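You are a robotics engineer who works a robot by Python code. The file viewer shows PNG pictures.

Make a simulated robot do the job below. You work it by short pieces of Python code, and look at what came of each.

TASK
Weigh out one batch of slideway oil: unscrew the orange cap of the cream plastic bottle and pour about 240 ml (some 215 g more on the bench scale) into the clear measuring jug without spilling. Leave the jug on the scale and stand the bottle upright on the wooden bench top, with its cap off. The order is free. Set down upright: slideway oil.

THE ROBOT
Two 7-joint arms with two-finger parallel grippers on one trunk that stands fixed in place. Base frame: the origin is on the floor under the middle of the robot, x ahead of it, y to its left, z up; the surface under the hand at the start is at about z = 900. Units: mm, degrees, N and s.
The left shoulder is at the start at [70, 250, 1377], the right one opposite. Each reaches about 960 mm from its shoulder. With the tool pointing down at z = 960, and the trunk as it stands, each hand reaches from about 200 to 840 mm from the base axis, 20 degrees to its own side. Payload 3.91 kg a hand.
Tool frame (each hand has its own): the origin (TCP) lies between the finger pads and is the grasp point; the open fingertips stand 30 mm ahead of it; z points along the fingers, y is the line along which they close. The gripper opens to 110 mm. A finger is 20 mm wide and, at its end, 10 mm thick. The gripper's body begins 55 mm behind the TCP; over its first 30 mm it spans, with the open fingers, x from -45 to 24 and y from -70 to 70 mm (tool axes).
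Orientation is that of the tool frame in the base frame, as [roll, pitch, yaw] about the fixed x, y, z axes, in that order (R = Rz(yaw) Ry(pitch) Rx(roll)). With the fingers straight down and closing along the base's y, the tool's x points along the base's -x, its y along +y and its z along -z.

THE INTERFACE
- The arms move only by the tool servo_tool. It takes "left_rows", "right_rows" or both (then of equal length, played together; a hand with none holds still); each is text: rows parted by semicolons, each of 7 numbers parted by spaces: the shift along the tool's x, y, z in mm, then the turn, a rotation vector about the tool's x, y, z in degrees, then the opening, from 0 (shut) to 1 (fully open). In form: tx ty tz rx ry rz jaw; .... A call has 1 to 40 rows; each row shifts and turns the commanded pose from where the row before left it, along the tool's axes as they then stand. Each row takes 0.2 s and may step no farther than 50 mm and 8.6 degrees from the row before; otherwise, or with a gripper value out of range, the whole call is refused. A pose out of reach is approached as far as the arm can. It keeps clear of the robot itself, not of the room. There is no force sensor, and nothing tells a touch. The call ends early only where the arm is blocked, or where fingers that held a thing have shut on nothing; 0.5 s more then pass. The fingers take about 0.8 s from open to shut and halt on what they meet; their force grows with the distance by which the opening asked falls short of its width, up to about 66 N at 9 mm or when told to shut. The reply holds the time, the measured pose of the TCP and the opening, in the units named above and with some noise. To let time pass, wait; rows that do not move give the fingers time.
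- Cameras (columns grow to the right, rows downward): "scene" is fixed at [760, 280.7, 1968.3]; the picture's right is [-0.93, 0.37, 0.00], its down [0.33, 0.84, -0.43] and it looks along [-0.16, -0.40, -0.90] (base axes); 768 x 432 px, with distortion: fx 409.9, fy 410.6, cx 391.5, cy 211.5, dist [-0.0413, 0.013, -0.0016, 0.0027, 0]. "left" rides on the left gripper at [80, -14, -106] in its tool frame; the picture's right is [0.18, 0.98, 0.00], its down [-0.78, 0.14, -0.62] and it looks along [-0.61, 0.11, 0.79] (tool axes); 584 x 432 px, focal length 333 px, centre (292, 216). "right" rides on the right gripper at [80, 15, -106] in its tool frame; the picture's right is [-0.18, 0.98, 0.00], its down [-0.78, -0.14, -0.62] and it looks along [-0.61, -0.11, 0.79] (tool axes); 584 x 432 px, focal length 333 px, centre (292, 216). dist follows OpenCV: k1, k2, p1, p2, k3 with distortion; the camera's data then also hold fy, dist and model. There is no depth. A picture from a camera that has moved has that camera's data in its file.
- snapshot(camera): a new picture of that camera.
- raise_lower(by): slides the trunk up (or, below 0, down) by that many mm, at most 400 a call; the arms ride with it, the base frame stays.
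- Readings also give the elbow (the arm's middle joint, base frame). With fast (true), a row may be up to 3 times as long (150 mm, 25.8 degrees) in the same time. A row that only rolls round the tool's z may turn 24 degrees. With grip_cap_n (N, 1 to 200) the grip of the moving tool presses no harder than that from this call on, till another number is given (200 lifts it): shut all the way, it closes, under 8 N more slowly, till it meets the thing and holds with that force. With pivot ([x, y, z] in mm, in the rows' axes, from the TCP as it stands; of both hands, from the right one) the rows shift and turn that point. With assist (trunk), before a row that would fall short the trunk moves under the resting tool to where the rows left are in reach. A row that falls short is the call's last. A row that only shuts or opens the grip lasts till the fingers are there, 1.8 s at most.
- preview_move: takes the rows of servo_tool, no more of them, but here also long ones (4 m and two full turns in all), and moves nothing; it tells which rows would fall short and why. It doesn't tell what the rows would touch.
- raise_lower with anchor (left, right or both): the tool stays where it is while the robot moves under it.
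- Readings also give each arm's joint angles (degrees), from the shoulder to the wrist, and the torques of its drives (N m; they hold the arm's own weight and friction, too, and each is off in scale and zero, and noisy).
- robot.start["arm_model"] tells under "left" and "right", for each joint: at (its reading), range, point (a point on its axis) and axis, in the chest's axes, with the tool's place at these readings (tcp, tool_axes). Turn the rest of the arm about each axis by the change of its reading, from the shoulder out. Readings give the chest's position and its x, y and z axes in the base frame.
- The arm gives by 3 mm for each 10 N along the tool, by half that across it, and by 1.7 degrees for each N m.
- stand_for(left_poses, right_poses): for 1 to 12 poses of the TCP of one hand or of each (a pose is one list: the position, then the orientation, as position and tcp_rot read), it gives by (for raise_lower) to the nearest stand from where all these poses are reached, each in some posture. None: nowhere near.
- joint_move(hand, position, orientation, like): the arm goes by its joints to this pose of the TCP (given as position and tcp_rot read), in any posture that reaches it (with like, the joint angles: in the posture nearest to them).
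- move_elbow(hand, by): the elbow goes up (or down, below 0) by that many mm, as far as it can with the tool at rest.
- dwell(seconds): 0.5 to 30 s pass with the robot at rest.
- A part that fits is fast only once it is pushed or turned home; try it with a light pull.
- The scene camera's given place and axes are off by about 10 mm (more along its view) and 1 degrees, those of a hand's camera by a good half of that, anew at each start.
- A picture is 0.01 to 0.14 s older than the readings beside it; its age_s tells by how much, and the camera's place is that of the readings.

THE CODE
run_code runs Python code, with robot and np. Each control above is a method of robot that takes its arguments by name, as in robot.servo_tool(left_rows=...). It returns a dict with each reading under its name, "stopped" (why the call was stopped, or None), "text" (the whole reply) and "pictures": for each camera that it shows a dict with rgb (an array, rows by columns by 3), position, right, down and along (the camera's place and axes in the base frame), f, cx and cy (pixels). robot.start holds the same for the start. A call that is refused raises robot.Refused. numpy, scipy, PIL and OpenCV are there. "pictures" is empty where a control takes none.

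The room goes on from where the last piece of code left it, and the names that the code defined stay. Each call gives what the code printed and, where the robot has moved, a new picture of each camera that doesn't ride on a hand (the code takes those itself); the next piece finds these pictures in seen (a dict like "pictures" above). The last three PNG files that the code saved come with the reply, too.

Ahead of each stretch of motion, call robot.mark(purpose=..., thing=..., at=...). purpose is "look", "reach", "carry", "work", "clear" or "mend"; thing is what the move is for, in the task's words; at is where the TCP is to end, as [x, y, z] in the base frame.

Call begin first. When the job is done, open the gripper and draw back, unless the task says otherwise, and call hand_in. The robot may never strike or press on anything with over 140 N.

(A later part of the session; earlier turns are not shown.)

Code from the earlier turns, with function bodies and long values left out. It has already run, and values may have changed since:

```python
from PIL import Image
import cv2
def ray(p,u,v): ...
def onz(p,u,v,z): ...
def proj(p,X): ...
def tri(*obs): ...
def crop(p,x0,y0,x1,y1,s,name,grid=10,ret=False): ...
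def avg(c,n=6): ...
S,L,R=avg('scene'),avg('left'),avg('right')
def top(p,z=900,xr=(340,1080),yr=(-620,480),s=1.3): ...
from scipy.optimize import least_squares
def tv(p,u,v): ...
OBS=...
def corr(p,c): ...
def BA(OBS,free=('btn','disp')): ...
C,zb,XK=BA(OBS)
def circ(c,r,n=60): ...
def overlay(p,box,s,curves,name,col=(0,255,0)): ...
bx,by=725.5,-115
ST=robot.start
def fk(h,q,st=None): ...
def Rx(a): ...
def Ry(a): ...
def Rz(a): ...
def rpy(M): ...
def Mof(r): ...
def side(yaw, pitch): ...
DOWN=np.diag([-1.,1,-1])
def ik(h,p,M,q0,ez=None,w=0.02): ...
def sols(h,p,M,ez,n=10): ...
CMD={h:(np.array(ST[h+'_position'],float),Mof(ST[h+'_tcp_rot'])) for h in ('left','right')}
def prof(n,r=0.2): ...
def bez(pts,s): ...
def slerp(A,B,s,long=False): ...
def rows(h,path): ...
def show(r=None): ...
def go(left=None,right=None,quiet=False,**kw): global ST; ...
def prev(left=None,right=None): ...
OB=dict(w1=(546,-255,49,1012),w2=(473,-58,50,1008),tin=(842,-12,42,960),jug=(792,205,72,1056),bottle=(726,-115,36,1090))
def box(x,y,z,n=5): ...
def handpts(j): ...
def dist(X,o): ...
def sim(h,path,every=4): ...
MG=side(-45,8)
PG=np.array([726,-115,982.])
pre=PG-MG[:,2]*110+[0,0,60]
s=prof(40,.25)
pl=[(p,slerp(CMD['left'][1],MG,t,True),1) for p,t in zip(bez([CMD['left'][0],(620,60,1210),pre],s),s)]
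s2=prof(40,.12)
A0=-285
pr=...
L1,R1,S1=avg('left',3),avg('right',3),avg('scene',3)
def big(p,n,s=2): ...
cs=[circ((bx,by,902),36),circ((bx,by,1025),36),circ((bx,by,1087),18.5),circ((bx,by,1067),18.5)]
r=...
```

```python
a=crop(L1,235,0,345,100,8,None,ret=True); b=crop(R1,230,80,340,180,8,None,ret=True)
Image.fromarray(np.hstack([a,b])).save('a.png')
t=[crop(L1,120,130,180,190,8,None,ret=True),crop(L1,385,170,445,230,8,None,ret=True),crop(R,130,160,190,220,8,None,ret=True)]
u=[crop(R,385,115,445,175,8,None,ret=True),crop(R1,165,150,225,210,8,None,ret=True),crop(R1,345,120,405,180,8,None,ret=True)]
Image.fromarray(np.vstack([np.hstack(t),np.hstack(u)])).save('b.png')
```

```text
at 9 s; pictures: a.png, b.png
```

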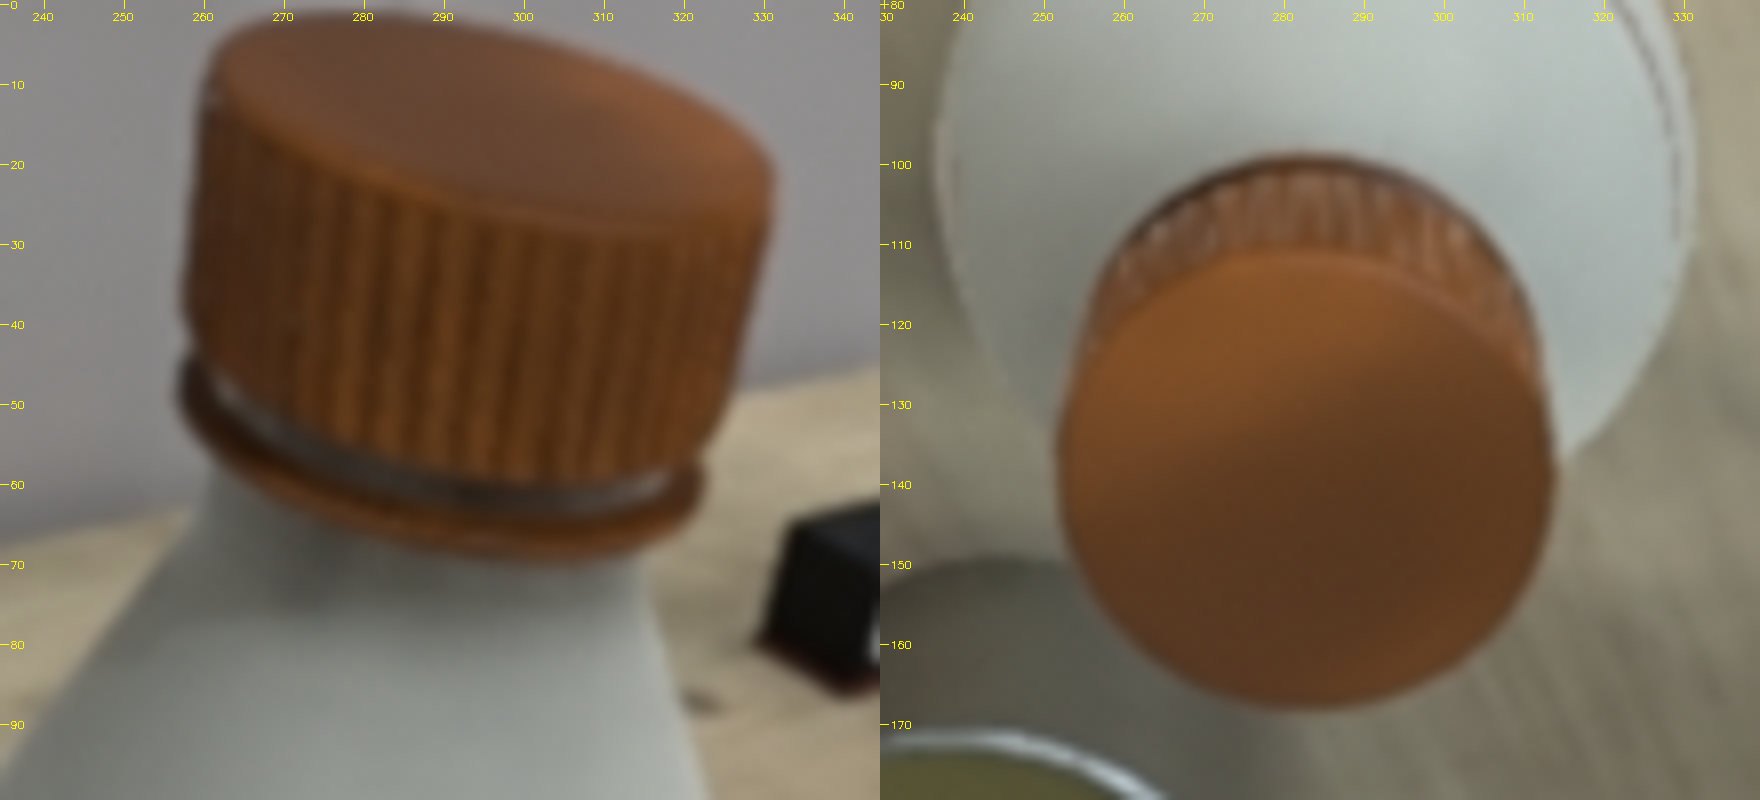

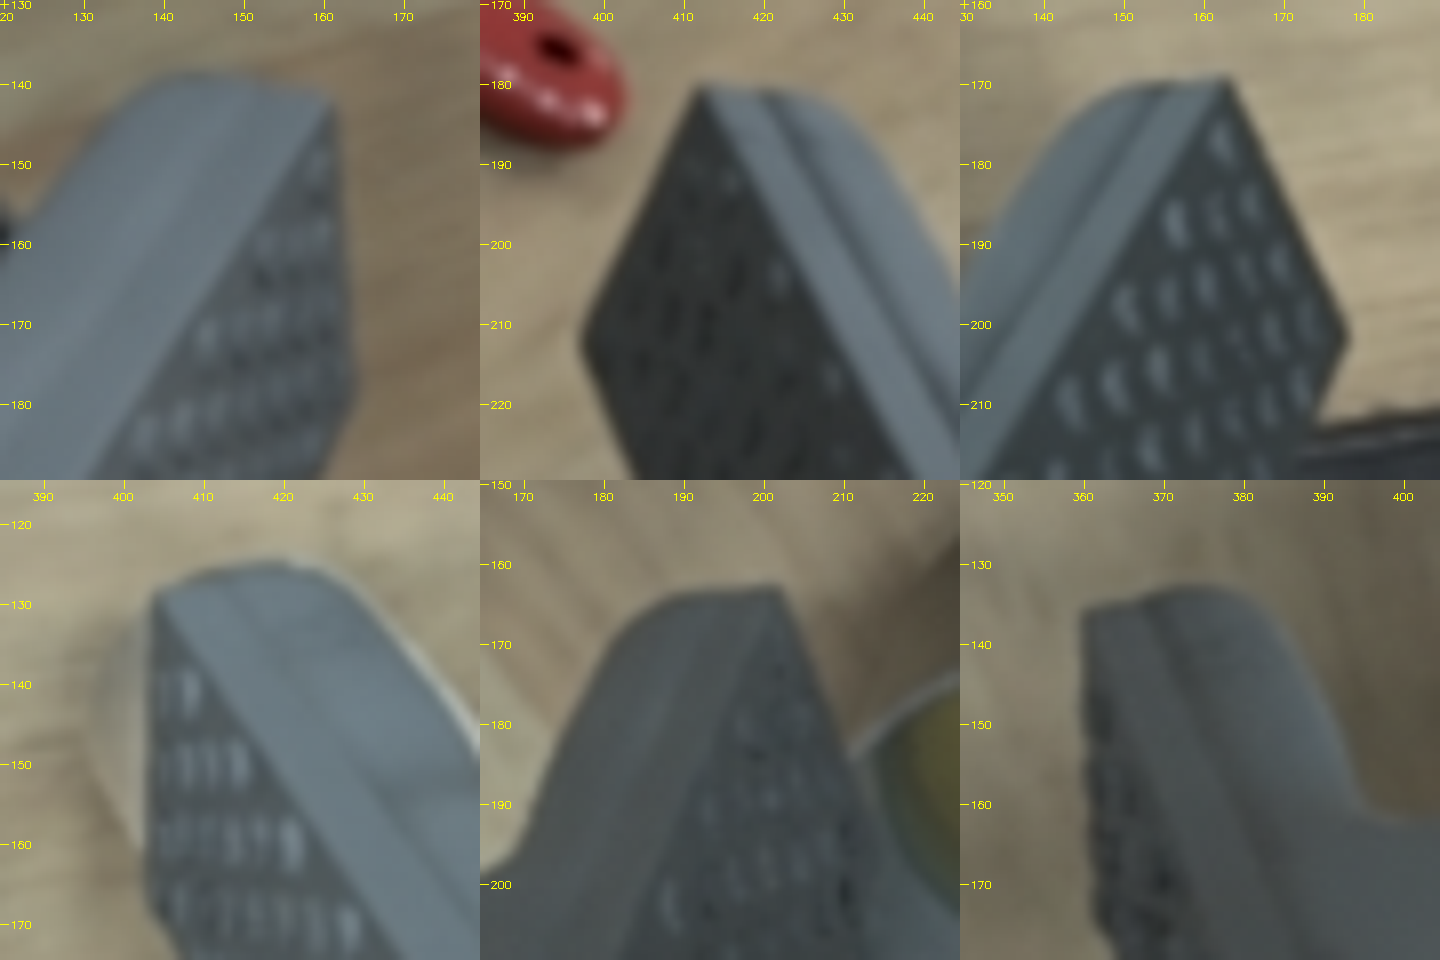

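```python
def toolcam(h):
    sg=1 if h=='left' else -1
    al=np.array([-0.606,0.110*sg,0.7878]); al/=np.linalg.norm(al); ri=np.array([0.1785*sg,0.984,0]); ri-=al*(al@ri); ri/=np.linalg.norm(ri)
    return dict(position=np.array([80,-14.5*sg,-106.]),right=ri,down=np.cross(al,ri),along=al,f=332.6,cx=292.,cy=216.)
TC={'L':toolcam('left'),'R':toolcam('right')}
FING=[('L',(10,-55,30),(161,141.5)),('L',(-10,-55,30),(164.3,178.5)),('L',(10,55,30),(412,180)),('L',(-10,55,30),(396.8,212.5)),
('R',(10,-55,30),(163.2,168.8)),('R',(-10,-55,30),(178.6,202)),('R',(10,55,30),(403.3,128.3)),('R',(-10,55,30),(402.5,167)),
('R',(10,-35.7,30),(202,162.3)),('R',(10,35.7,30),(359.5,135.5)),('R',(-10,35.7,30),(361,173))]
for c,X,uv in FING: print(c,proj(TC[c],X)[0]-uv)
PICS={'S':('S',S),'L':('L',L),'R':('R',R),'L1':('L',L1),'R1':('R',R1)}
O2=[(c,k,uv) for c,p,k,uv in OBS]
O2+=[('L1',k,tv(L1,*v)) for k,v in dict(kB=(867,138),k3=(971,452),c1=(1182,397),c2=(1356,400),c3=(1350,521),c4=(1177,517)).items()]
O2+=[('R1',k,tv(R1,*v)) for k,v in dict(kB=(870,146),kD=(866,303),kA=(511,309)).items()]+[('R','kD',tv(R,874,311))]
O2+=[('L1','cap',(296,13.3)),('R1','cap',(282.8,138)),('S','cap',(342.3,236.6)),('S','wt',(390.7,180.3)),('R','wt',(337.2,74.5))]
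FREE={'btn','disp','cap','wt'}
def BA2():
    names=sorted({o[1] for o in O2}); pn=[k for k in PICS if k!='S']
    X0=[tri(*[(PICS[o[0]][1],*o[2]) for o in O2 if o[1]==n])[0] for n in names]
    def un(x): return dict(S=x[0:6],L=x[6:12],R=x[12:18]),x[18],dict(zip(pn,x[19:19+6*len(pn)].reshape(-1,6))),dict(zip(names,x[19+6*len(pn):].reshape(-1,3)))
    def cams(C,N): return {k:corr(p,C[c]+N.get(k,0)) for k,(c,p) in PICS.items()}
    def f(x):
        C,z,N,X=un(x);r=[];cm=cams(C,N)
        for c,k,uv in O2: r+=list((proj(cm[c],X[k])[0]-uv)/0.5)
        for c,Xt,uv in FING: r+=list((proj(corr(TC[c],C[c]),Xt)[0]-uv)/1.2)
        r+=list(C['S']/[10,10,12,.7,.7,.7])+list(C['L']/[4,4,6,.5,.5,.5])+list(C['R']/[4,4,6,.5,.5,.5])+[(z-900)/3]
        for v in N.values(): r+=list(v/[1.5,1.5,1.5,.15,.15,.15])
        r+=[(X[k][2]-z)/0.3 for k in names if k not in FREE]
        return np.array(r)
    s=least_squares(f,np.r_[np.zeros(18),900,np.zeros(6*len(pn)),np.ravel(X0)])
    C,z,N,X=un(s.x); print('cost',s.cost,'z',z,{k:v.round(2).tolist() for k,v in {**C,**N}.items()},'maxres',np.abs(s.fun[:2*len(O2)]).max()*.5)
    return C,z,cams(C,N),X
C,zb,CM,XK=BA2(); print({k:XK[k] for k in FREE})
bx,by,cz=XK['cap']
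cs=[circ((bx,by,zb+3),35),circ((bx,by,1038),35),circ((bx,by,cz-1),18.5),circ((bx,by,cz-20),18.5),circ((bx,by,cz-26),18.5)]
a=overlay(CM['L1'],(200,0,350,300),4,cs,None); b=overlay(CM['R1'],(220,0,350,200),6,cs,None)
Image.fromarray(np.hstack([a,b])).save('a.png')
```

```text
L [11.  -6.2]
L [ 9.4 -4.2]
L [-1.8 -5.7]
L [-2.1 -4.8]
R [10.6  5.5]
R [10.7  5.7]
R [8.7 7. ]
R [7.8 7.3]
R [10.9  5.6]
R [7.9 7.1]
R [8.1 7.6]
cost 18.04174647796493 z 900.2979116271453 {'S': [1.02, -15.87, -4.52, 0.05, 0.07, 0.24], 'L': [0.38, -0.12, -0.47, 0.0, 0.0, 0.01], 'R': [0.65, 1.04, 1.51, -0.07, 0.08, -0.01], 'L1': [0.5, 2.04, -0.33, -0.11, 0.04, 0.05], 'R1': [-0.85, 0.06, -1.25, 0.1, -0.09, 0.01]} maxres 0.3242267999024193
{'btn': array([691.3, 152.9, 919.6]), 'disp': array([691.5, 207.1, 919.3]), 'wt': array([ 548.8, -251.1, 1013.3]), 'cap': array([ 727.7, -108.1, 1099.7])}
at 9 s; pictures: a.png
```

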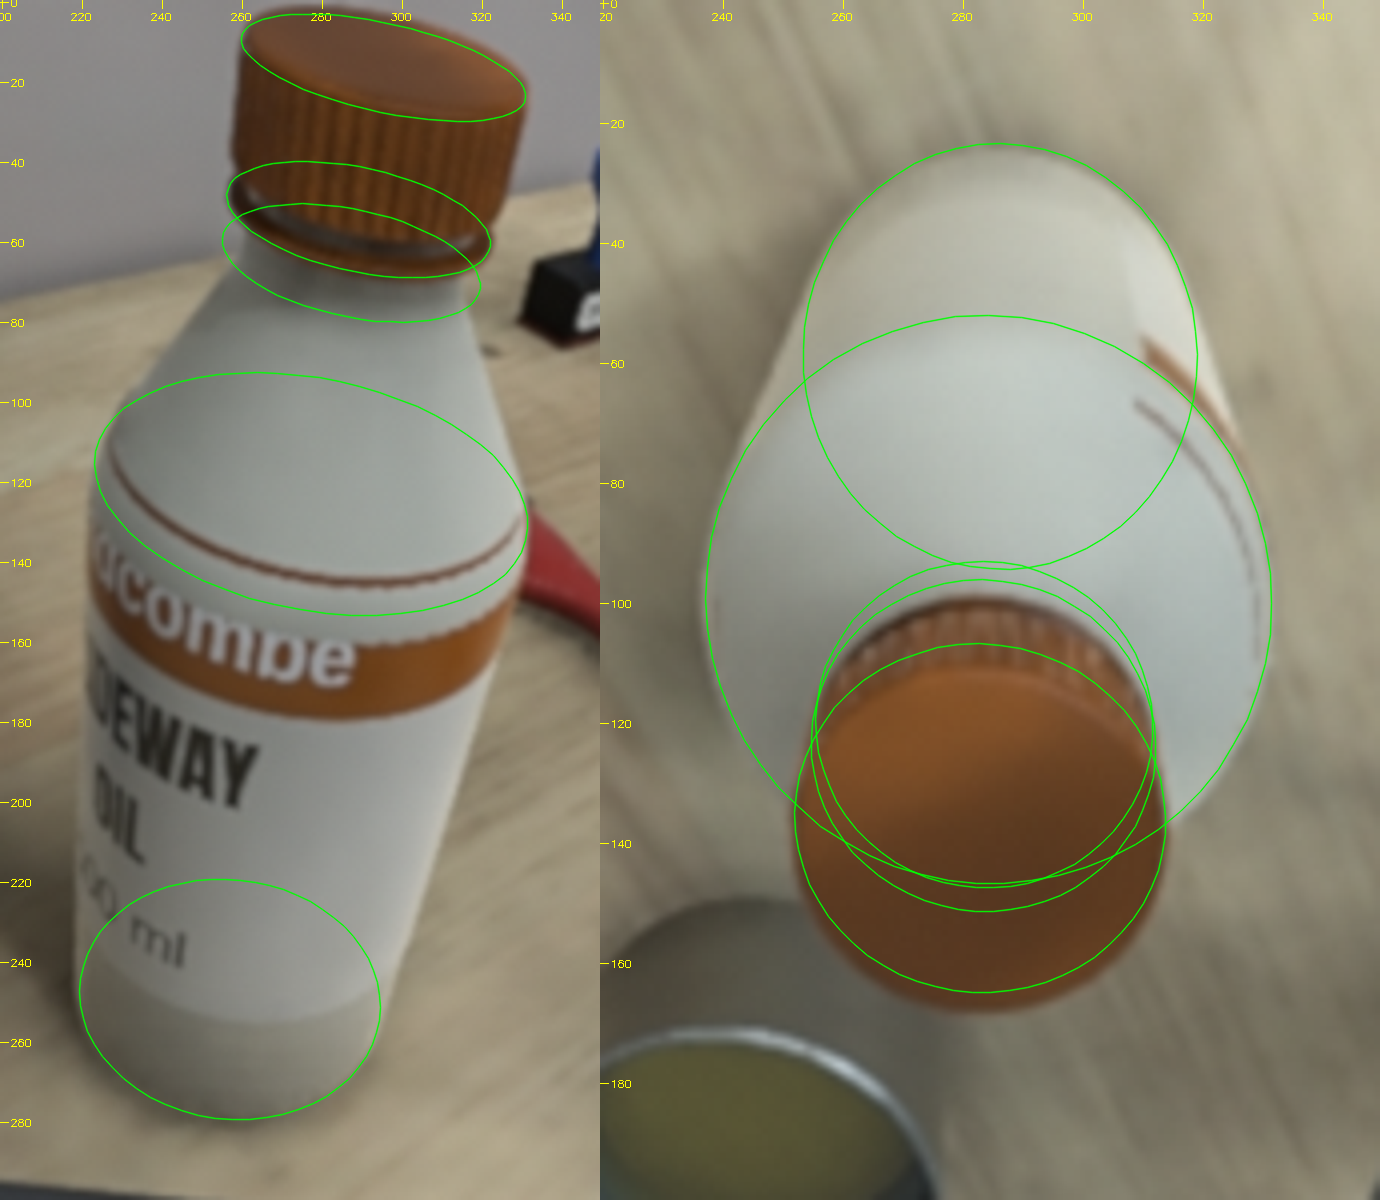

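```python
print({k:v.round(2).tolist() for k,v in C.items()})
OB.update(w1=(549,-251,49,1014),w2=(475,-55,50,1010),w3=(465,168,48,1030),tin=(843,-3,42,975),bottle=(bx,by,36,1100),jug=(794,207,72,1056))
ERR={'left':[np.zeros(3)],'right':[np.zeros(3)]}
def note_err(hs=('left','right')):
    for h in hs: ERR[h].append(np.array(ST[h+'_position'])-CMD[h][0])
    print({h:np.mean(ERR[h],0) for h in ERR})
def off(h): return np.mean(ERR[h],0)
note_err()
PG=np.array([bx,by,983.])-off('left')
s=prof(10,.3)
pl=[(p,MG,1) for p in bez([CMD['left'][0],PG-MG[:,2]*55+[0,0,5],PG],s)]+[(PG,MG,0)]
sim('left',pl,5)
robot.mark(purpose="reach",thing="cream plastic bottle",at=PG.tolist())
go(pl,grip_cap_n=45); note_err()
L2,R2=avg('left',2),avg('right',2)
overlay(corr(L2,C['L']),(0,0,584,432),2,cs[:2],'a.png'); overlay(corr(R2,C['R']),(0,0,584,432),2,cs,'b.png');
```

```text
{'S': [1.02, -15.87, -4.52, 0.05, 0.07, 0.24], 'L': [1.17, -4.69, 6.76, -0.57, 0.14, 0.36], 'R': [3.59, 3.8, 2.25, 0.4, 0.22, 0.19]}
{'left': array([-0.1,  1.2,  1.1]), 'right': array([-1.1,  0.8,  1.2])}
4 [ 684.9  -68.7 1010.9] [  76.8   13.6 -125.4   79.5  -52.2  -40.3  -34. ] 0.0 elb [ 450.1  329.5 1275.4]
9 [ 727.9 -109.3  981.9] [  72.3    4.9 -124.4   62.3  -58.6  -35.4  -24.5] 0.0 elb [ 448.   269.2 1243.8]
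10 [ 727.9 -109.3  981.9] [  72.3    4.9 -124.4   62.3  -58.6  -35.4  -24.5] 0.0 elb [ 448.   269.2 1243.8]
clear {'w1': 108, 'w2': 16, 'tin': 48, 'jug': 127, 'bottle': -28, 'w3': 4} max step [19.  0.]
t 13.2 stopped None chest [7.5, -1.6, 1377.5]
left [728.8, -106.9, 981.5] err [ 0.9  2.4 -0.4] rot err [-0.   0.   0.3] open 69.2 
   q [70.5, 7.3, -119.7, 64.4, -59.4, -34.0, -28.9] tq [26.55, -3.91, 9.26, 0.49, -0.17, -0.7, 0.04] elb [440.5, 284.5, 1233.0]
right [724.3, -113.8, 1176.2] err [-1.7  1.2  1.2] rot err [-0.2  0.1 -0. ] open 71.4 
   q [102.5, 17.7, -114.4, 67.7, -71.0, 76.2, 150.1] tq [30.68, 1.23, 9.51, -2.13, -0.12, 0.24, 0.08] elb [449.7, -352.6, 1452.7]
{'left': array([0.2, 1.6, 0.6]), 'right': array([-1.3,  0.9,  1.2])}
at 13 s; pictures: scene, a.png, b.png
```

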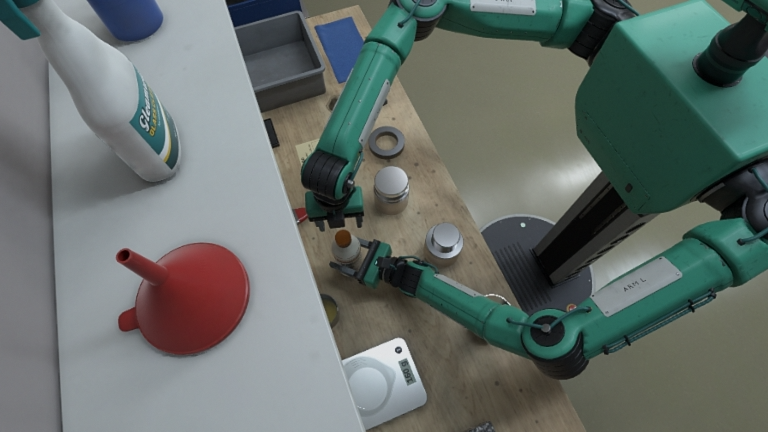

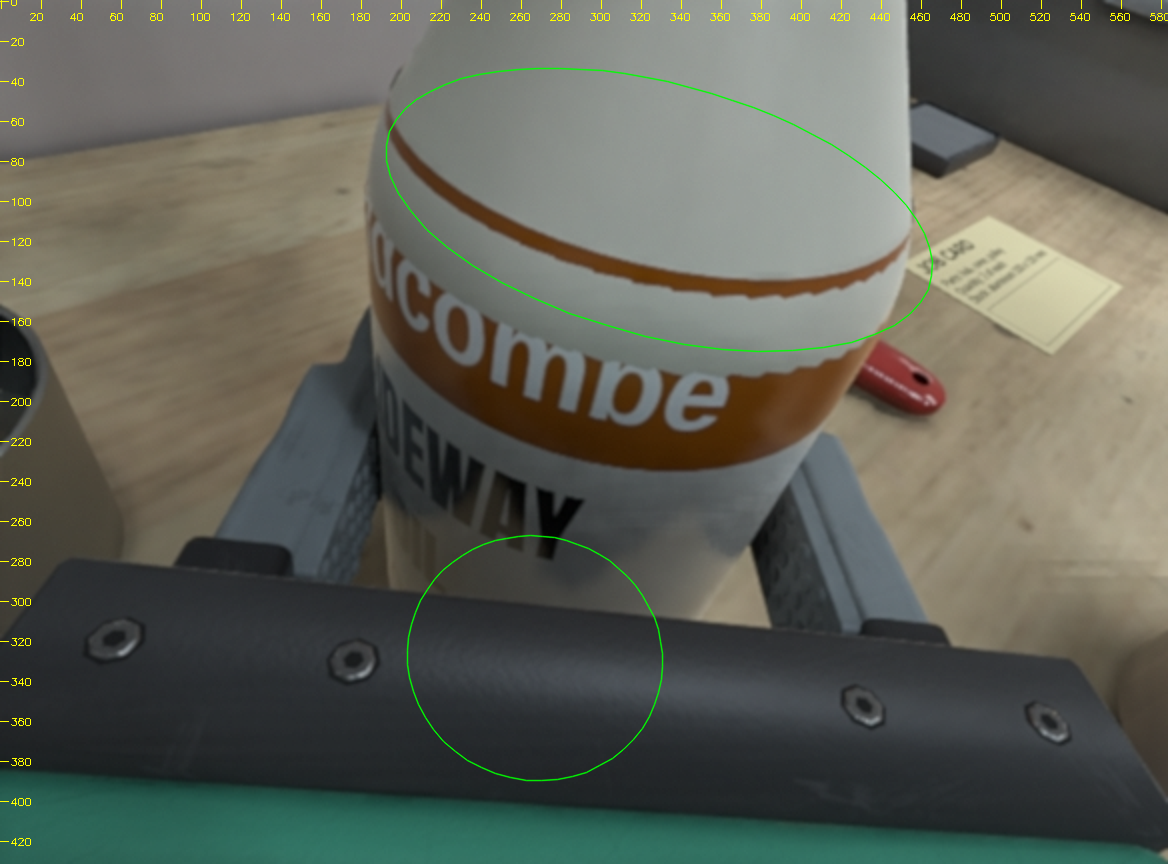

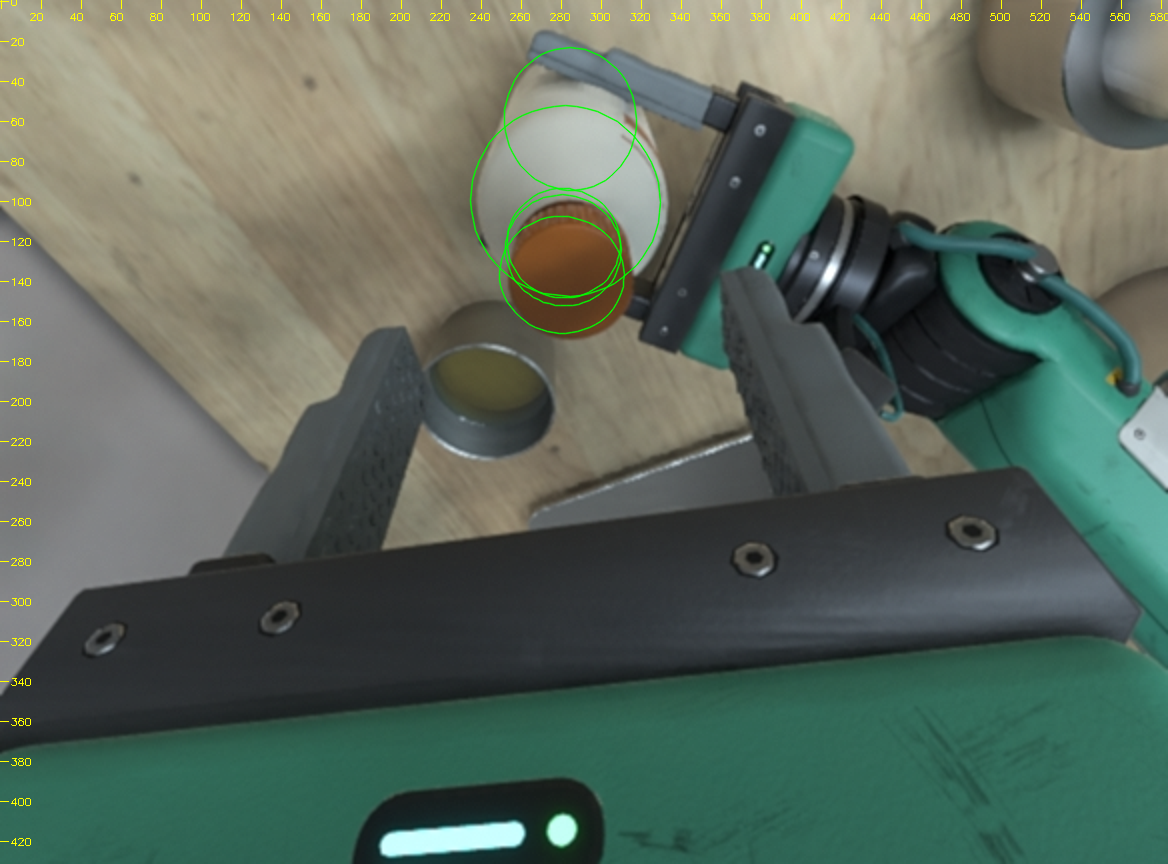

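```python
def handcam(h,p,pose=None):
    c='L' if h=='left' else 'R'; t=corr(TC[c],C[c]); P_,M=pose or (CMD[h][0]+off(h),CMD[h][1])
    q=dict(t); q['rgb']=p['rgb']; q['position']=P_+M@t['position']
    for k in ('right','down','along'): q[k]=M@t[k]
    return q
capc=onz(handcam('right',R2),285,138.7,1099.7); print(capc)
PC=np.array([capc[0],capc[1],1114.5])-off('right'); MR=CMD['right'][1]
s=prof(6,.35)
pr=[(p,MR,0.65-0.15*t) for p,t in zip(bez([CMD['right'][0],PC+[0,0,30],PC],s),s)]+[(PC,MR,0)]
robot.mark(purpose="reach",thing="orange cap",at=PC.tolist())
go(right=pr,grip_cap_n=200)
R3=avg('right',2); L3=avg('left',2); S3=avg('scene',2)
cc=[circ((capc[0],capc[1],1099),18.5),circ((capc[0],capc[1],1084),18.5)]
overlay(handcam('right',R3),(0,0,584,432),2,cc,'b.png');
```

```text
[ 727.2 -108.  1099.7]
t 15.7 stopped None chest [6.3, -1.6, 1376.0]
left [729.0, -106.8, 981.5] err [ 1.1  2.5 -0.4] rot err [-0.1 -0.1  0.3] open 69.2 
   q [70.5, 7.2, -119.7, 64.2, -59.6, -34.0, -28.6] tq [24.91, -2.75, 8.31, 0.1, 0.04, -0.22, 0.04] elb [443.8, 282.7, 1230.8]
right [726.6, -109.2, 1114.1] err [-1.9 -0.3  0.8] rot err [ 0.2 -0.1 -0. ] open 35.8 
   q [97.2, 16.2, -115.6, 65.5, -73.3, 71.7, 150.0] tq [30.61, -1.1, 10.24, -2.13, 0.0, 0.22, -0.02] elb [456.4, -344.4, 1420.5]
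at 16 s; pictures: scene, b.png
```

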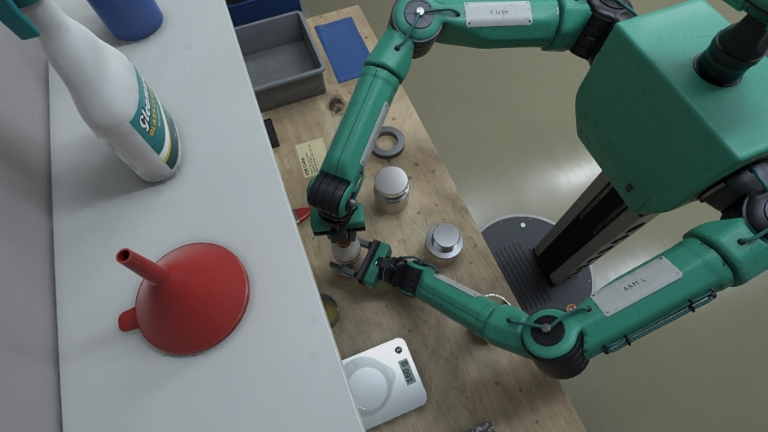

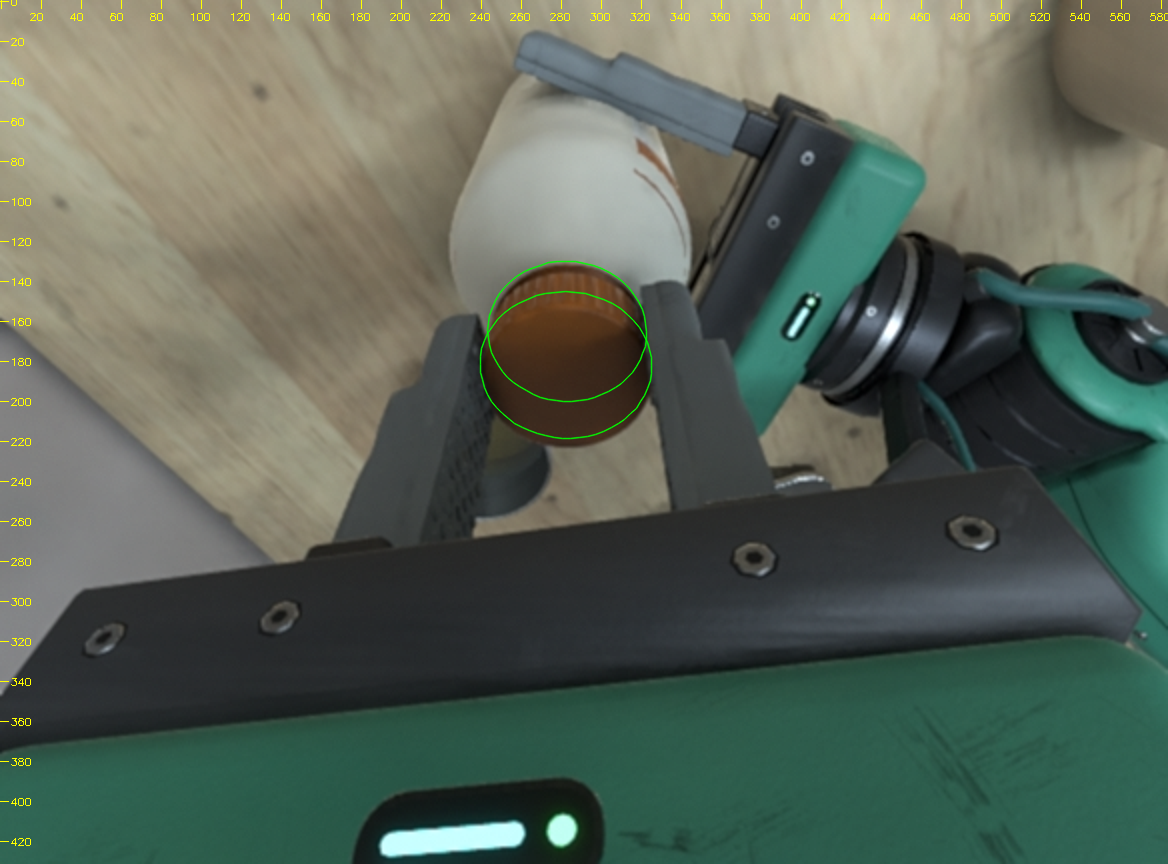

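```python
note_err()
ecc=np.array([-1.3,0,0]); AX=CMD['right'][0]+MR@ecc
def cap_pose(a,dz): 
    M=Rz(a)@MR; return (AX-M@ecc+[0,0,dz],M,0)
def shift(p,q,b=(200,120,370,280)):
    g=lambda x:cv2.cvtColor(x['rgb'],cv2.COLOR_RGB2GRAY)
    m=cv2.matchTemplate(g(q),g(p)[b[1]:b[3],b[0]:b[2]],cv2.TM_CCOEFF_NORMED); _,v,_,l=cv2.minMaxLoc(m); return l[0]-b[0],l[1]-b[1],round(v,2)
robot.mark(purpose="work",thing="orange cap",at=(AX+[0,0,3]).tolist())
go(right=[cap_pose(a,a/360*3) for a in (3,8,15,23,31,39)])
L4=avg('left',1); sh=shift(L3,L4); print(sh)
if abs(sh[0])<15 and sh[2]>.8 and not ST['stopped']:
    go(right=[cap_pose(a,a/360*3.2) for a in np.linspace(39,315,34)[1:]])
    L4=avg('left',2); print(shift(L3,L4))
R4=avg('right',2); big(L4,'a.png'); overlay(handcam('right',R4),(0,0,584,432),2,cc,'b.png');
```

```text
{'left': array([0.5, 1.8, 0.4]), 'right': array([-1.5,  0.6,  1.1])}
t 17.2 stopped None chest [7.2, -1.2, 1376.8]
left [729.0, -106.4, 981.5] err [ 1.1  2.9 -0.4] rot err [-0.2 -0.   0.5] open 68.9 
   q [70.4, 7.3, -119.7, 64.4, -59.5, -34.2, -28.7] tq [24.73, -3.99, 7.96, 1.0, -0.11, -0.03, -0.06] elb [443.0, 280.0, 1233.2]
right [729.4, -107.1, 1115.5] err [0.  1.7 1.9] rot err [-0.1 -0.  -0.1] open 35.8 
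   q [95.8, 16.6, -112.6, 65.2, -76.0, 73.5, 111.6] tq [32.12, -1.82, 11.32, -0.88, 0.09, 0.16, -0.04] elb [460.9, -344.5, 1411.8]
(3, 2, 0.99)
t 24.1 stopped None chest [5.6, -0.8, 1377.6]
left [729.1, -106.5, 981.5] err [ 1.2  2.8 -0.4] rot err [-0.1  0.3  0.4] open 68.9 
   q [70.5, 7.3, -119.6, 64.3, -59.5, -33.7, -28.5] tq [23.89, -5.32, 8.28, 1.31, -0.43, -0.12, -0.1] elb [443.7, 284.9, 1233.4]
right [725.9, -107.4, 1118.5] err [-1.8  0.9  2.4] rot err [-0.2 -0.1 -0.1] open 35.8 
   q [90.8, 18.3, -102.2, 65.7, -84.8, 79.4, -163.0] tq [31.92, -0.47, 10.09, -0.67, -0.36, -0.36, 0.05] elb [456.5, -358.1, 1377.1]
(3, 2, 0.99)
at 24 s; pictures: scene, a.png, b.png
```

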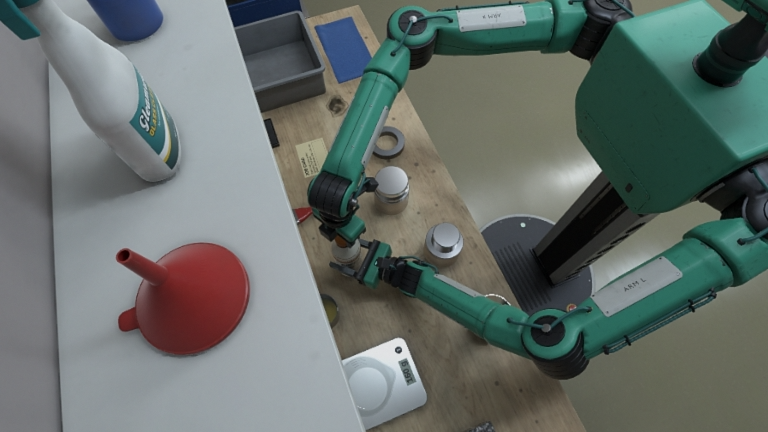

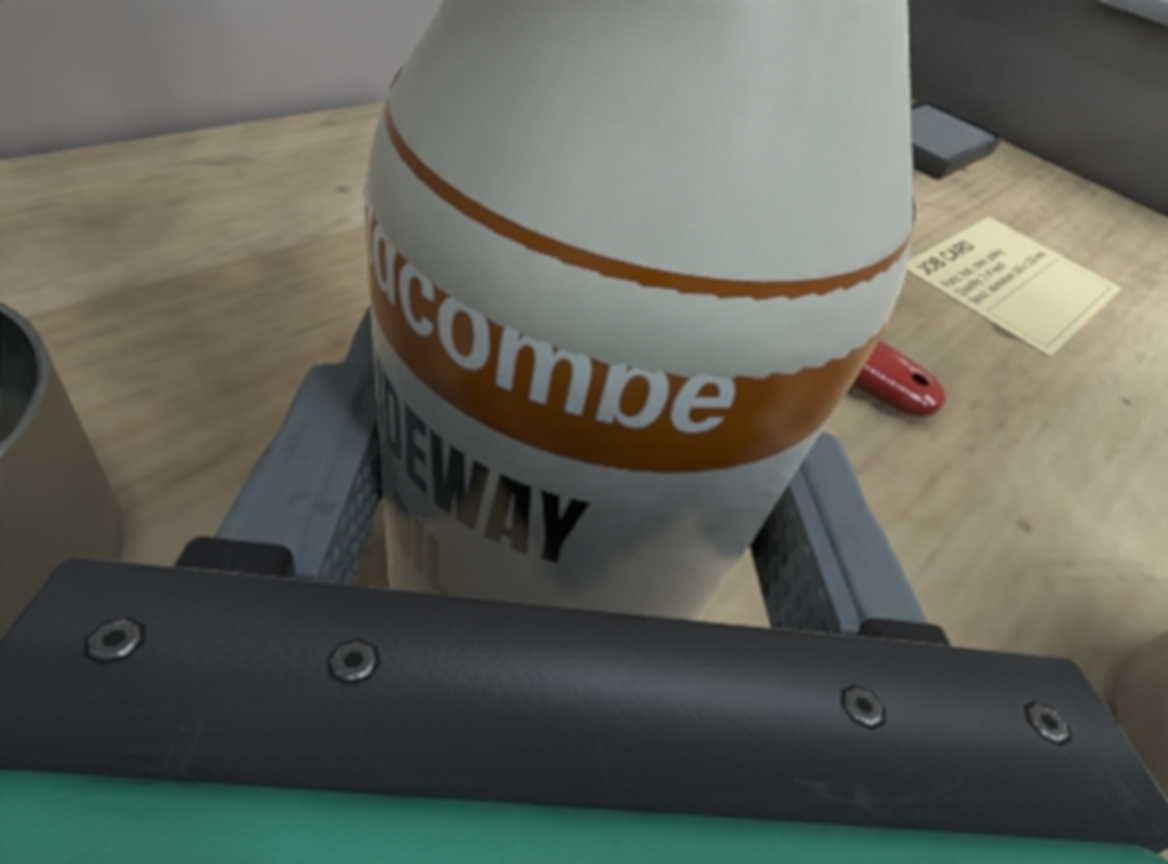

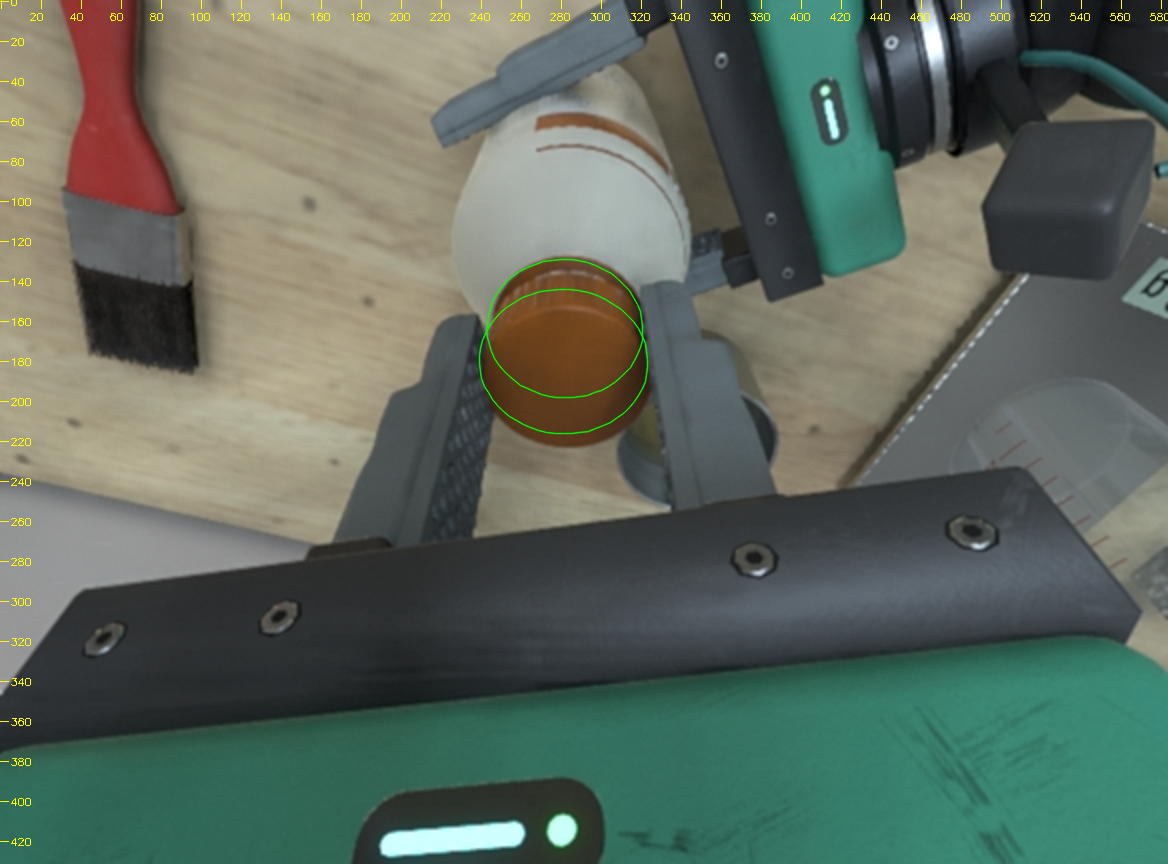

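```python
p0,M0=CMD['right']
go(right=[(p0+[0,0,d],M0,0) for d in (1.5,3.2,5)])
R5=avg('right',2); L5=avg('left',2)
Image.fromarray(np.hstack([crop(p,215,40,355,230,4,None,grid=20,ret=True) for p in (R3,R4,R5)])).save('a.png')
print(shift(L4,L5),shift(L4,L5,(450,100,570,210)),shift(R4,R5,(255,50,330,100)),shift(R4,R5,(250,160,320,230)))
```

```text
t 25.0 stopped None chest [6.0, -0.7, 1377.6]
left [728.8, -106.7, 981.5] err [ 0.9  2.6 -0.4] rot err [-0.   0.   0.3] open 68.9 
   q [70.5, 7.3, -119.7, 64.4, -59.4, -33.9, -28.8] tq [24.69, -5.29, 8.14, 1.41, -0.22, -0.12, -0.03] elb [443.7, 284.9, 1233.4]
right [725.2, -105.9, 1124.2] err [-2.5  2.4  3.1] rot err [-0.3 -0.3 -0.4] open 35.8 
   q [91.2, 18.5, -102.0, 66.2, -84.7, 79.7, -162.5] tq [30.95, -0.78, 10.9, -0.58, 0.08, 0.09, 0.03] elb [455.9, -355.2, 1381.5]
(0, 0, 1.0) (0, 0, 0.99) (-1, -3, 0.98) (0, 0, 0.99)
at 25 s; pictures: scene, a.png
```

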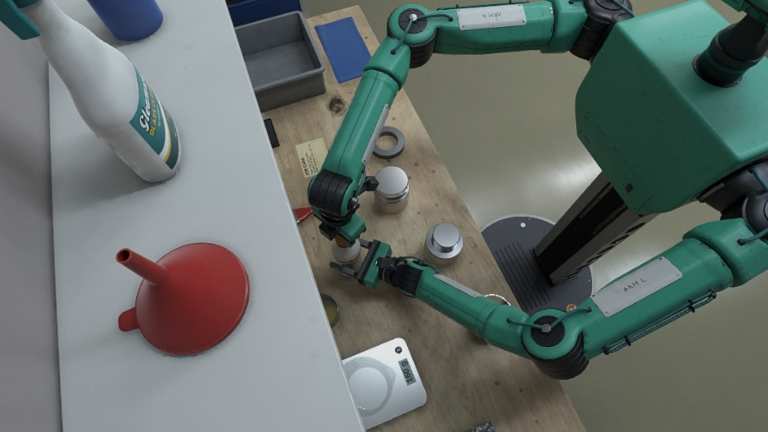

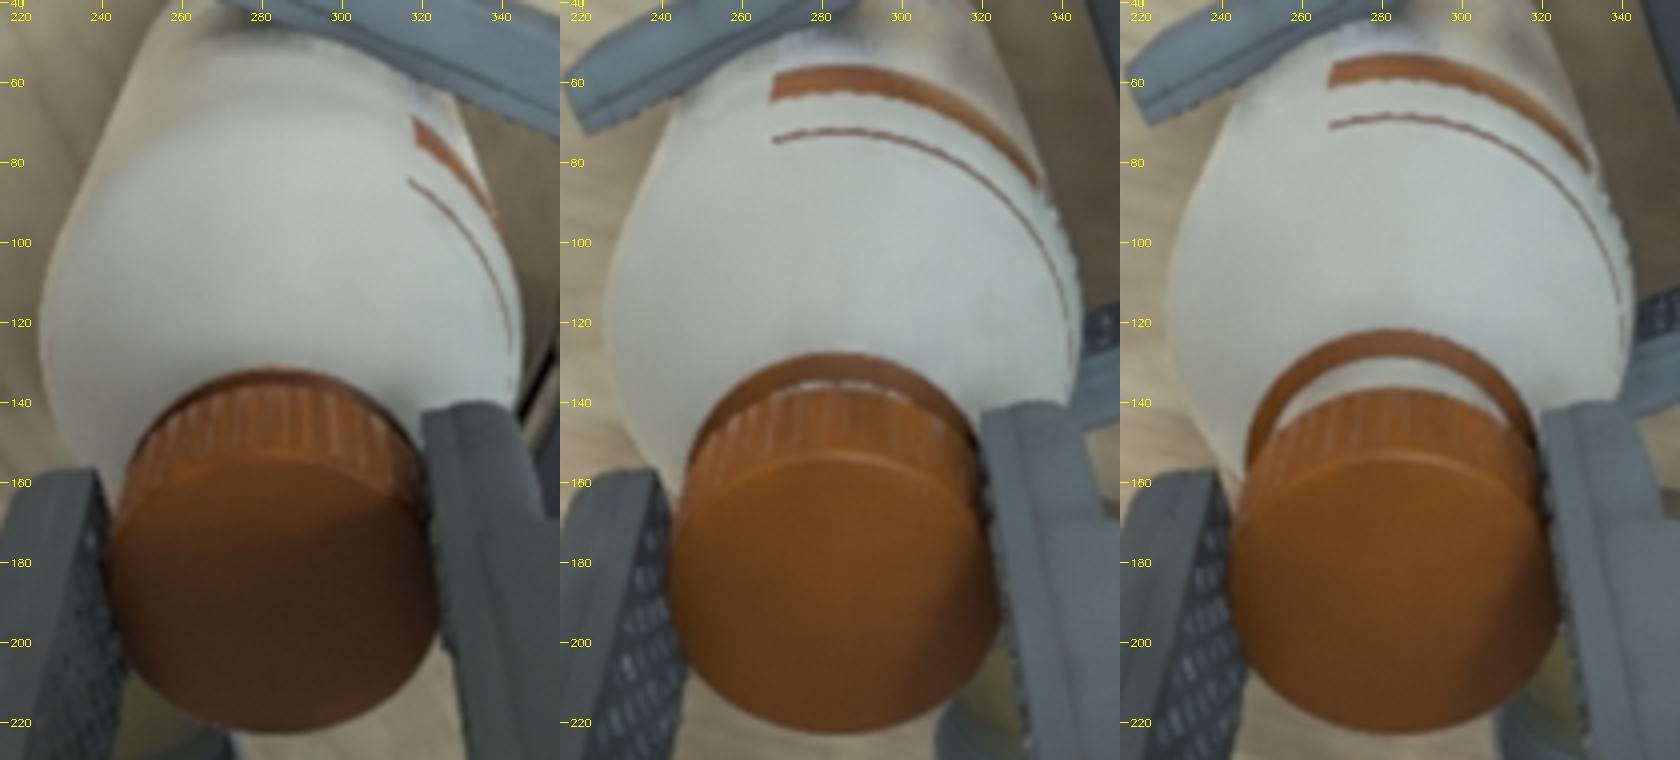

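```python
note_err()
p0,M0=CMD['right']; PD=np.array([650,-365,931.])-off('right'); MD=Rz(-60)@DOWN
robot.mark(purpose="carry",thing="orange cap",at=PD.tolist())
up=[(p0+[0,0,d],M0,0) for d in (6,18,32,45)]
s=prof(20,.25); p1=up[-1][0]
pr=[(p,slerp(M0,MD,min(1,t*1.2)),0) for p,t in zip(bez([p1,(700,-260,1200),(650,-375,1130),PD+[0,0,70],PD],s),s)]
sim('right',up+pr,6); prev(right=up+pr)
go(right=up); R6=handcam('right',avg('right',3))
overlay(R6,(0,0,584,432),2,[circ((capc[0],capc[1],1097),15.5),circ((794,207,920),46),circ((794,207,1052),58)],'a.png'); crop(R6,220,40,350,200,6,'b.png')
```

```text
{'left': array([0.6, 2. , 0.2]), 'right': array([-1.7,  0.9,  1.5])}
5 [ 725.6 -119.4 1168.4] [  94.1   19.7 -100.8   65.9  -82.6   83.  -161.8] 0.0 elb [ 453.  -366.8 1401. ]
11 [ 690.4 -259.4 1157.5] [  95.5   37.7 -103.5   78.8  -83.7   80.8 -130.3] 0.0 elb [ 397.8 -479.6 1404.2]
17 [ 655.1 -359.1 1029.7] [  86.3   47.2 -108.4   80.2  -88.9   68.8  -94.1] 0.0 elb [ 355.1 -530.9 1353.2]
23 [ 651.7 -365.9  929.5] [  77.3   43.4 -109.8   72.1  -90.4   60.   -89.6] 0.0 elb [ 365.3 -511.2 1304.5]
clear {'w1': 0, 'w2': 203, 'tin': 159, 'jug': 209, 'bottle': -3, 'w3': 299} max step [28.8  7.2]
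every row is in reach
t 26.2 stopped None chest [5.8, -0.5, 1377.6]
left [728.8, -106.7, 981.4] err [ 0.9  2.6 -0.5] rot err [-0.   0.   0.3] open 68.9 
   q [70.5, 7.3, -119.7, 64.4, -59.4, -33.8, -28.8] tq [24.88, -3.18, 8.65, 1.2, -0.06, -0.21, 0.04] elb [443.7, 284.9, 1233.4]
right [727.1, -106.0, 1168.3] err [-0.6  2.3  2.2] rot err [-0.2 -0.2 -0.5] open 35.8 
   q [94.3, 19.0, -100.4, 66.8, -83.1, 83.2, -162.5] tq [32.19, 0.91, 11.28, -0.1, -0.13, 0.25, -0.01] elb [453.7, -362.7, 1404.3]
at 26 s; pictures: scene, a.png, b.png
```

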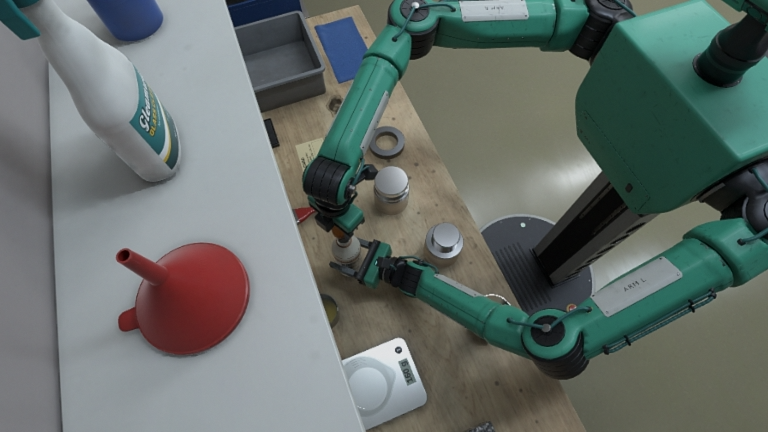

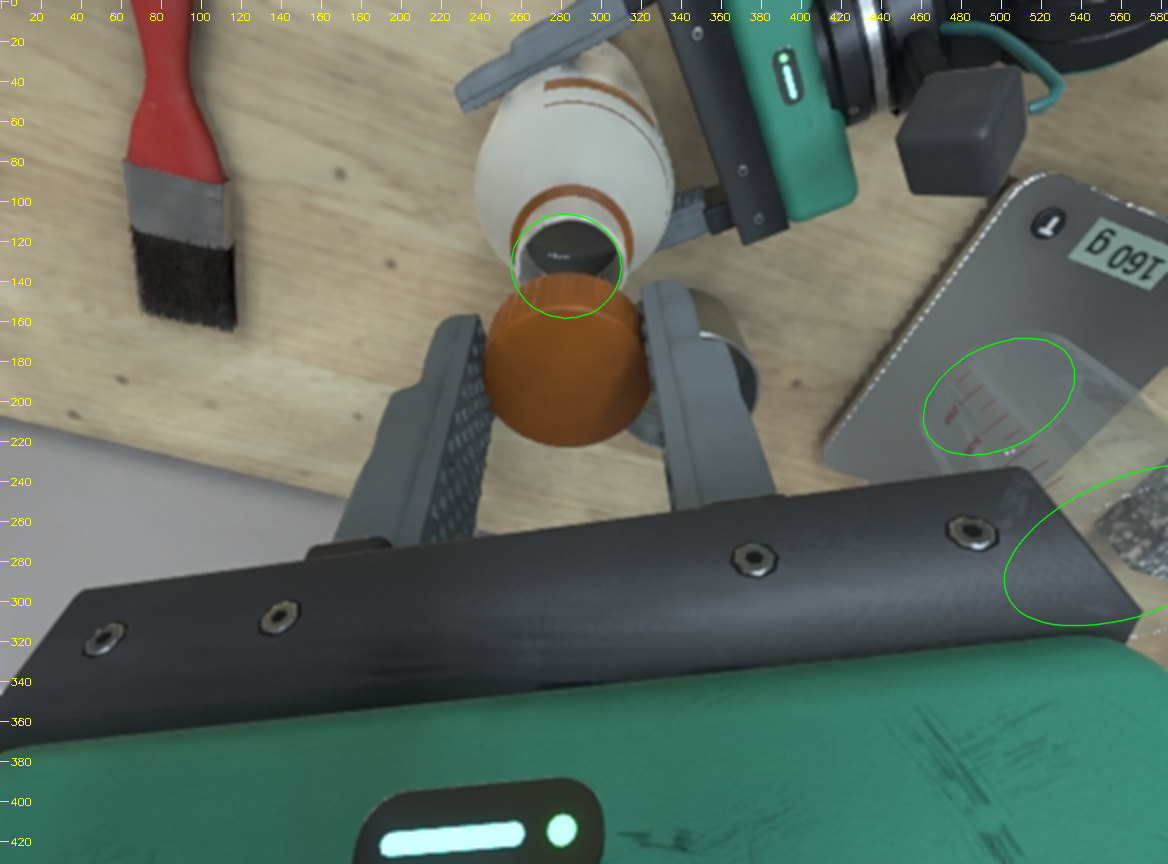

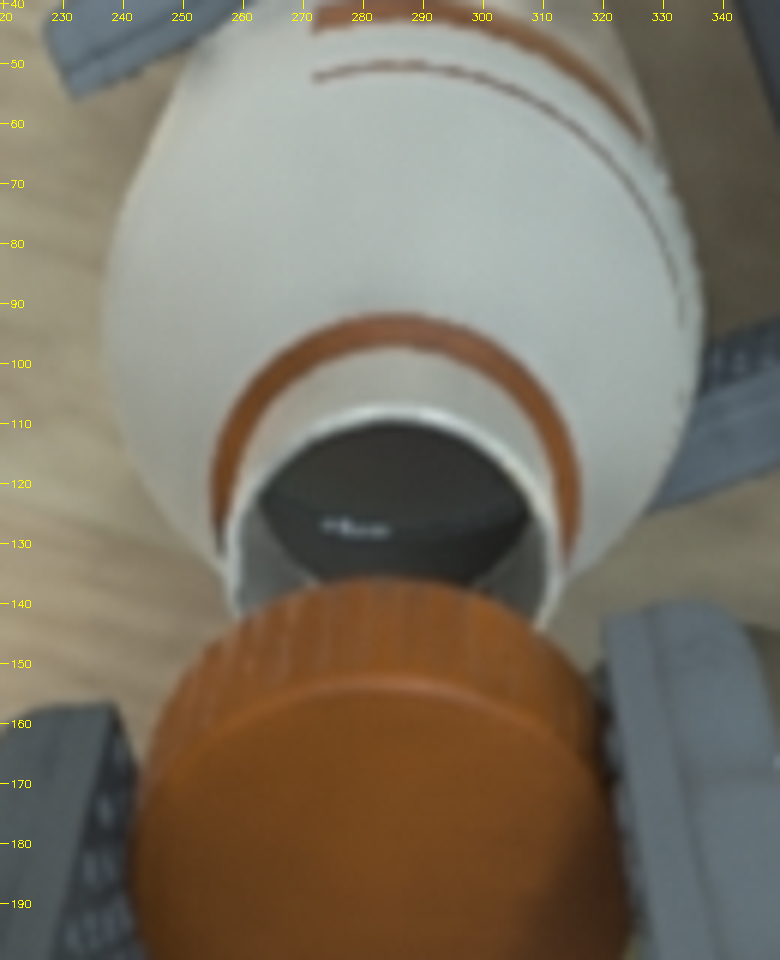

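```python
mc=onz(R6,284.8,134,1097.5); print('mouth',mc)
o,d=ray(R6,285,128)
for t in np.arange(200,400,.5):
    X=o+d*t
    if np.hypot(*(X-mc)[:2])>34.5 and X[2]<1070: print('level',X); break
p1,M0=CMD['right']; PD=np.array([662,-378,931.])-off('right'); MD=Rz(-100)@DOWN
s=prof(22,.22)
pr=[(p,slerp(M0,MD,min(1,t*1.1)),0) for p,t in zip(bez([p1,(710,-260,1190),(662,-388,1130),PD+[0,0,70],PD],s),s)]
sim('right',pr,6); prev(right=pr)
```

```text
mouth [ 726.7 -106.7 1097.5]
level [ 759.7  -96.3 1006.8]
5 [ 713.4 -197.6 1169.1] [  95.1   29.3 -102.    72.4  -82.8   82.4 -138.1] 0.0 elb [ 427.6 -428.9 1405.7]
11 [ 680.4 -329.8 1108.9] [  92.5   44.1 -106.    78.9  -85.4   76.3  -96.2] 0.0 elb [ 370.9 -514.5 1385.1]
17 [ 663.9 -378.6  971.4] [  81.1   44.9 -109.4   72.5  -88.4   63.6  -52.4] 0.0 elb [ 362.6 -518.7 1325.5]
21 [ 663.7 -378.9  929.5] [  77.2   42.6 -109.8   68.3  -88.5   60.1  -53. ] 0.0 elb [ 368.4 -506.9 1303.3]
clear {'w1': 46, 'w2': 222, 'tin': 192, 'jug': 237, 'bottle': 36, 'w3': 322} max step [25.3  8.3]
every row is in reach
at 26 s; pictures: scene
```

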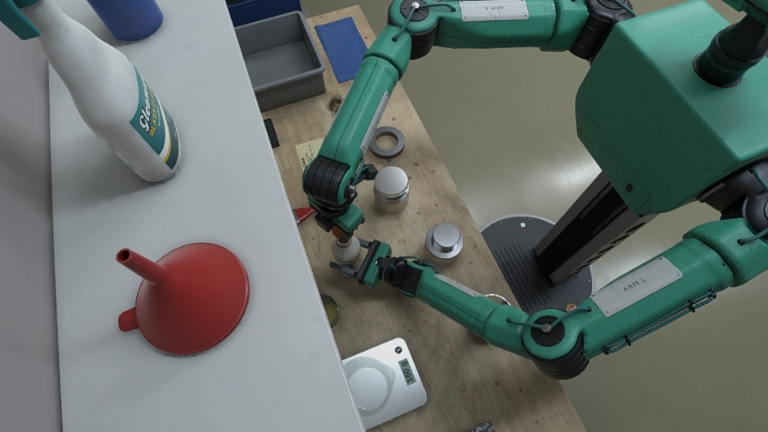

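```python
robot.mark(purpose="carry",thing="orange cap",at=PD.tolist())
go(right=pr); R7=handcam('right',avg('right',2)); big(R7,'a.png')
print(shift(R6,R7,(250,160,320,230)))
```

```text
t 31.0 stopped None chest [5.5, -2.0, 1376.4]
left [728.5, -107.2, 981.4] err [ 0.6  2.1 -0.5] rot err [0.  0.1 0.3] open 68.9 
   q [70.4, 7.3, -119.7, 64.2, -59.6, -33.8, -28.6] tq [25.32, -3.9, 8.32, 0.86, 0.02, -0.21, -0.03] elb [443.7, 284.9, 1233.4]
right [660.0, -376.7, 930.8] err [-3.7  2.2  1.3] rot err [-0.  -0.2 -0.2] open 35.8 
   q [77.5, 43.8, -109.5, 71.3, -90.2, 60.2, -50.6] tq [25.29, 1.33, 9.45, -0.08, -0.09, -0.02, 0.1] elb [361.8, -512.7, 1304.5]
(0, 0, 0.82)
at 31 s; pictures: scene, a.png
```

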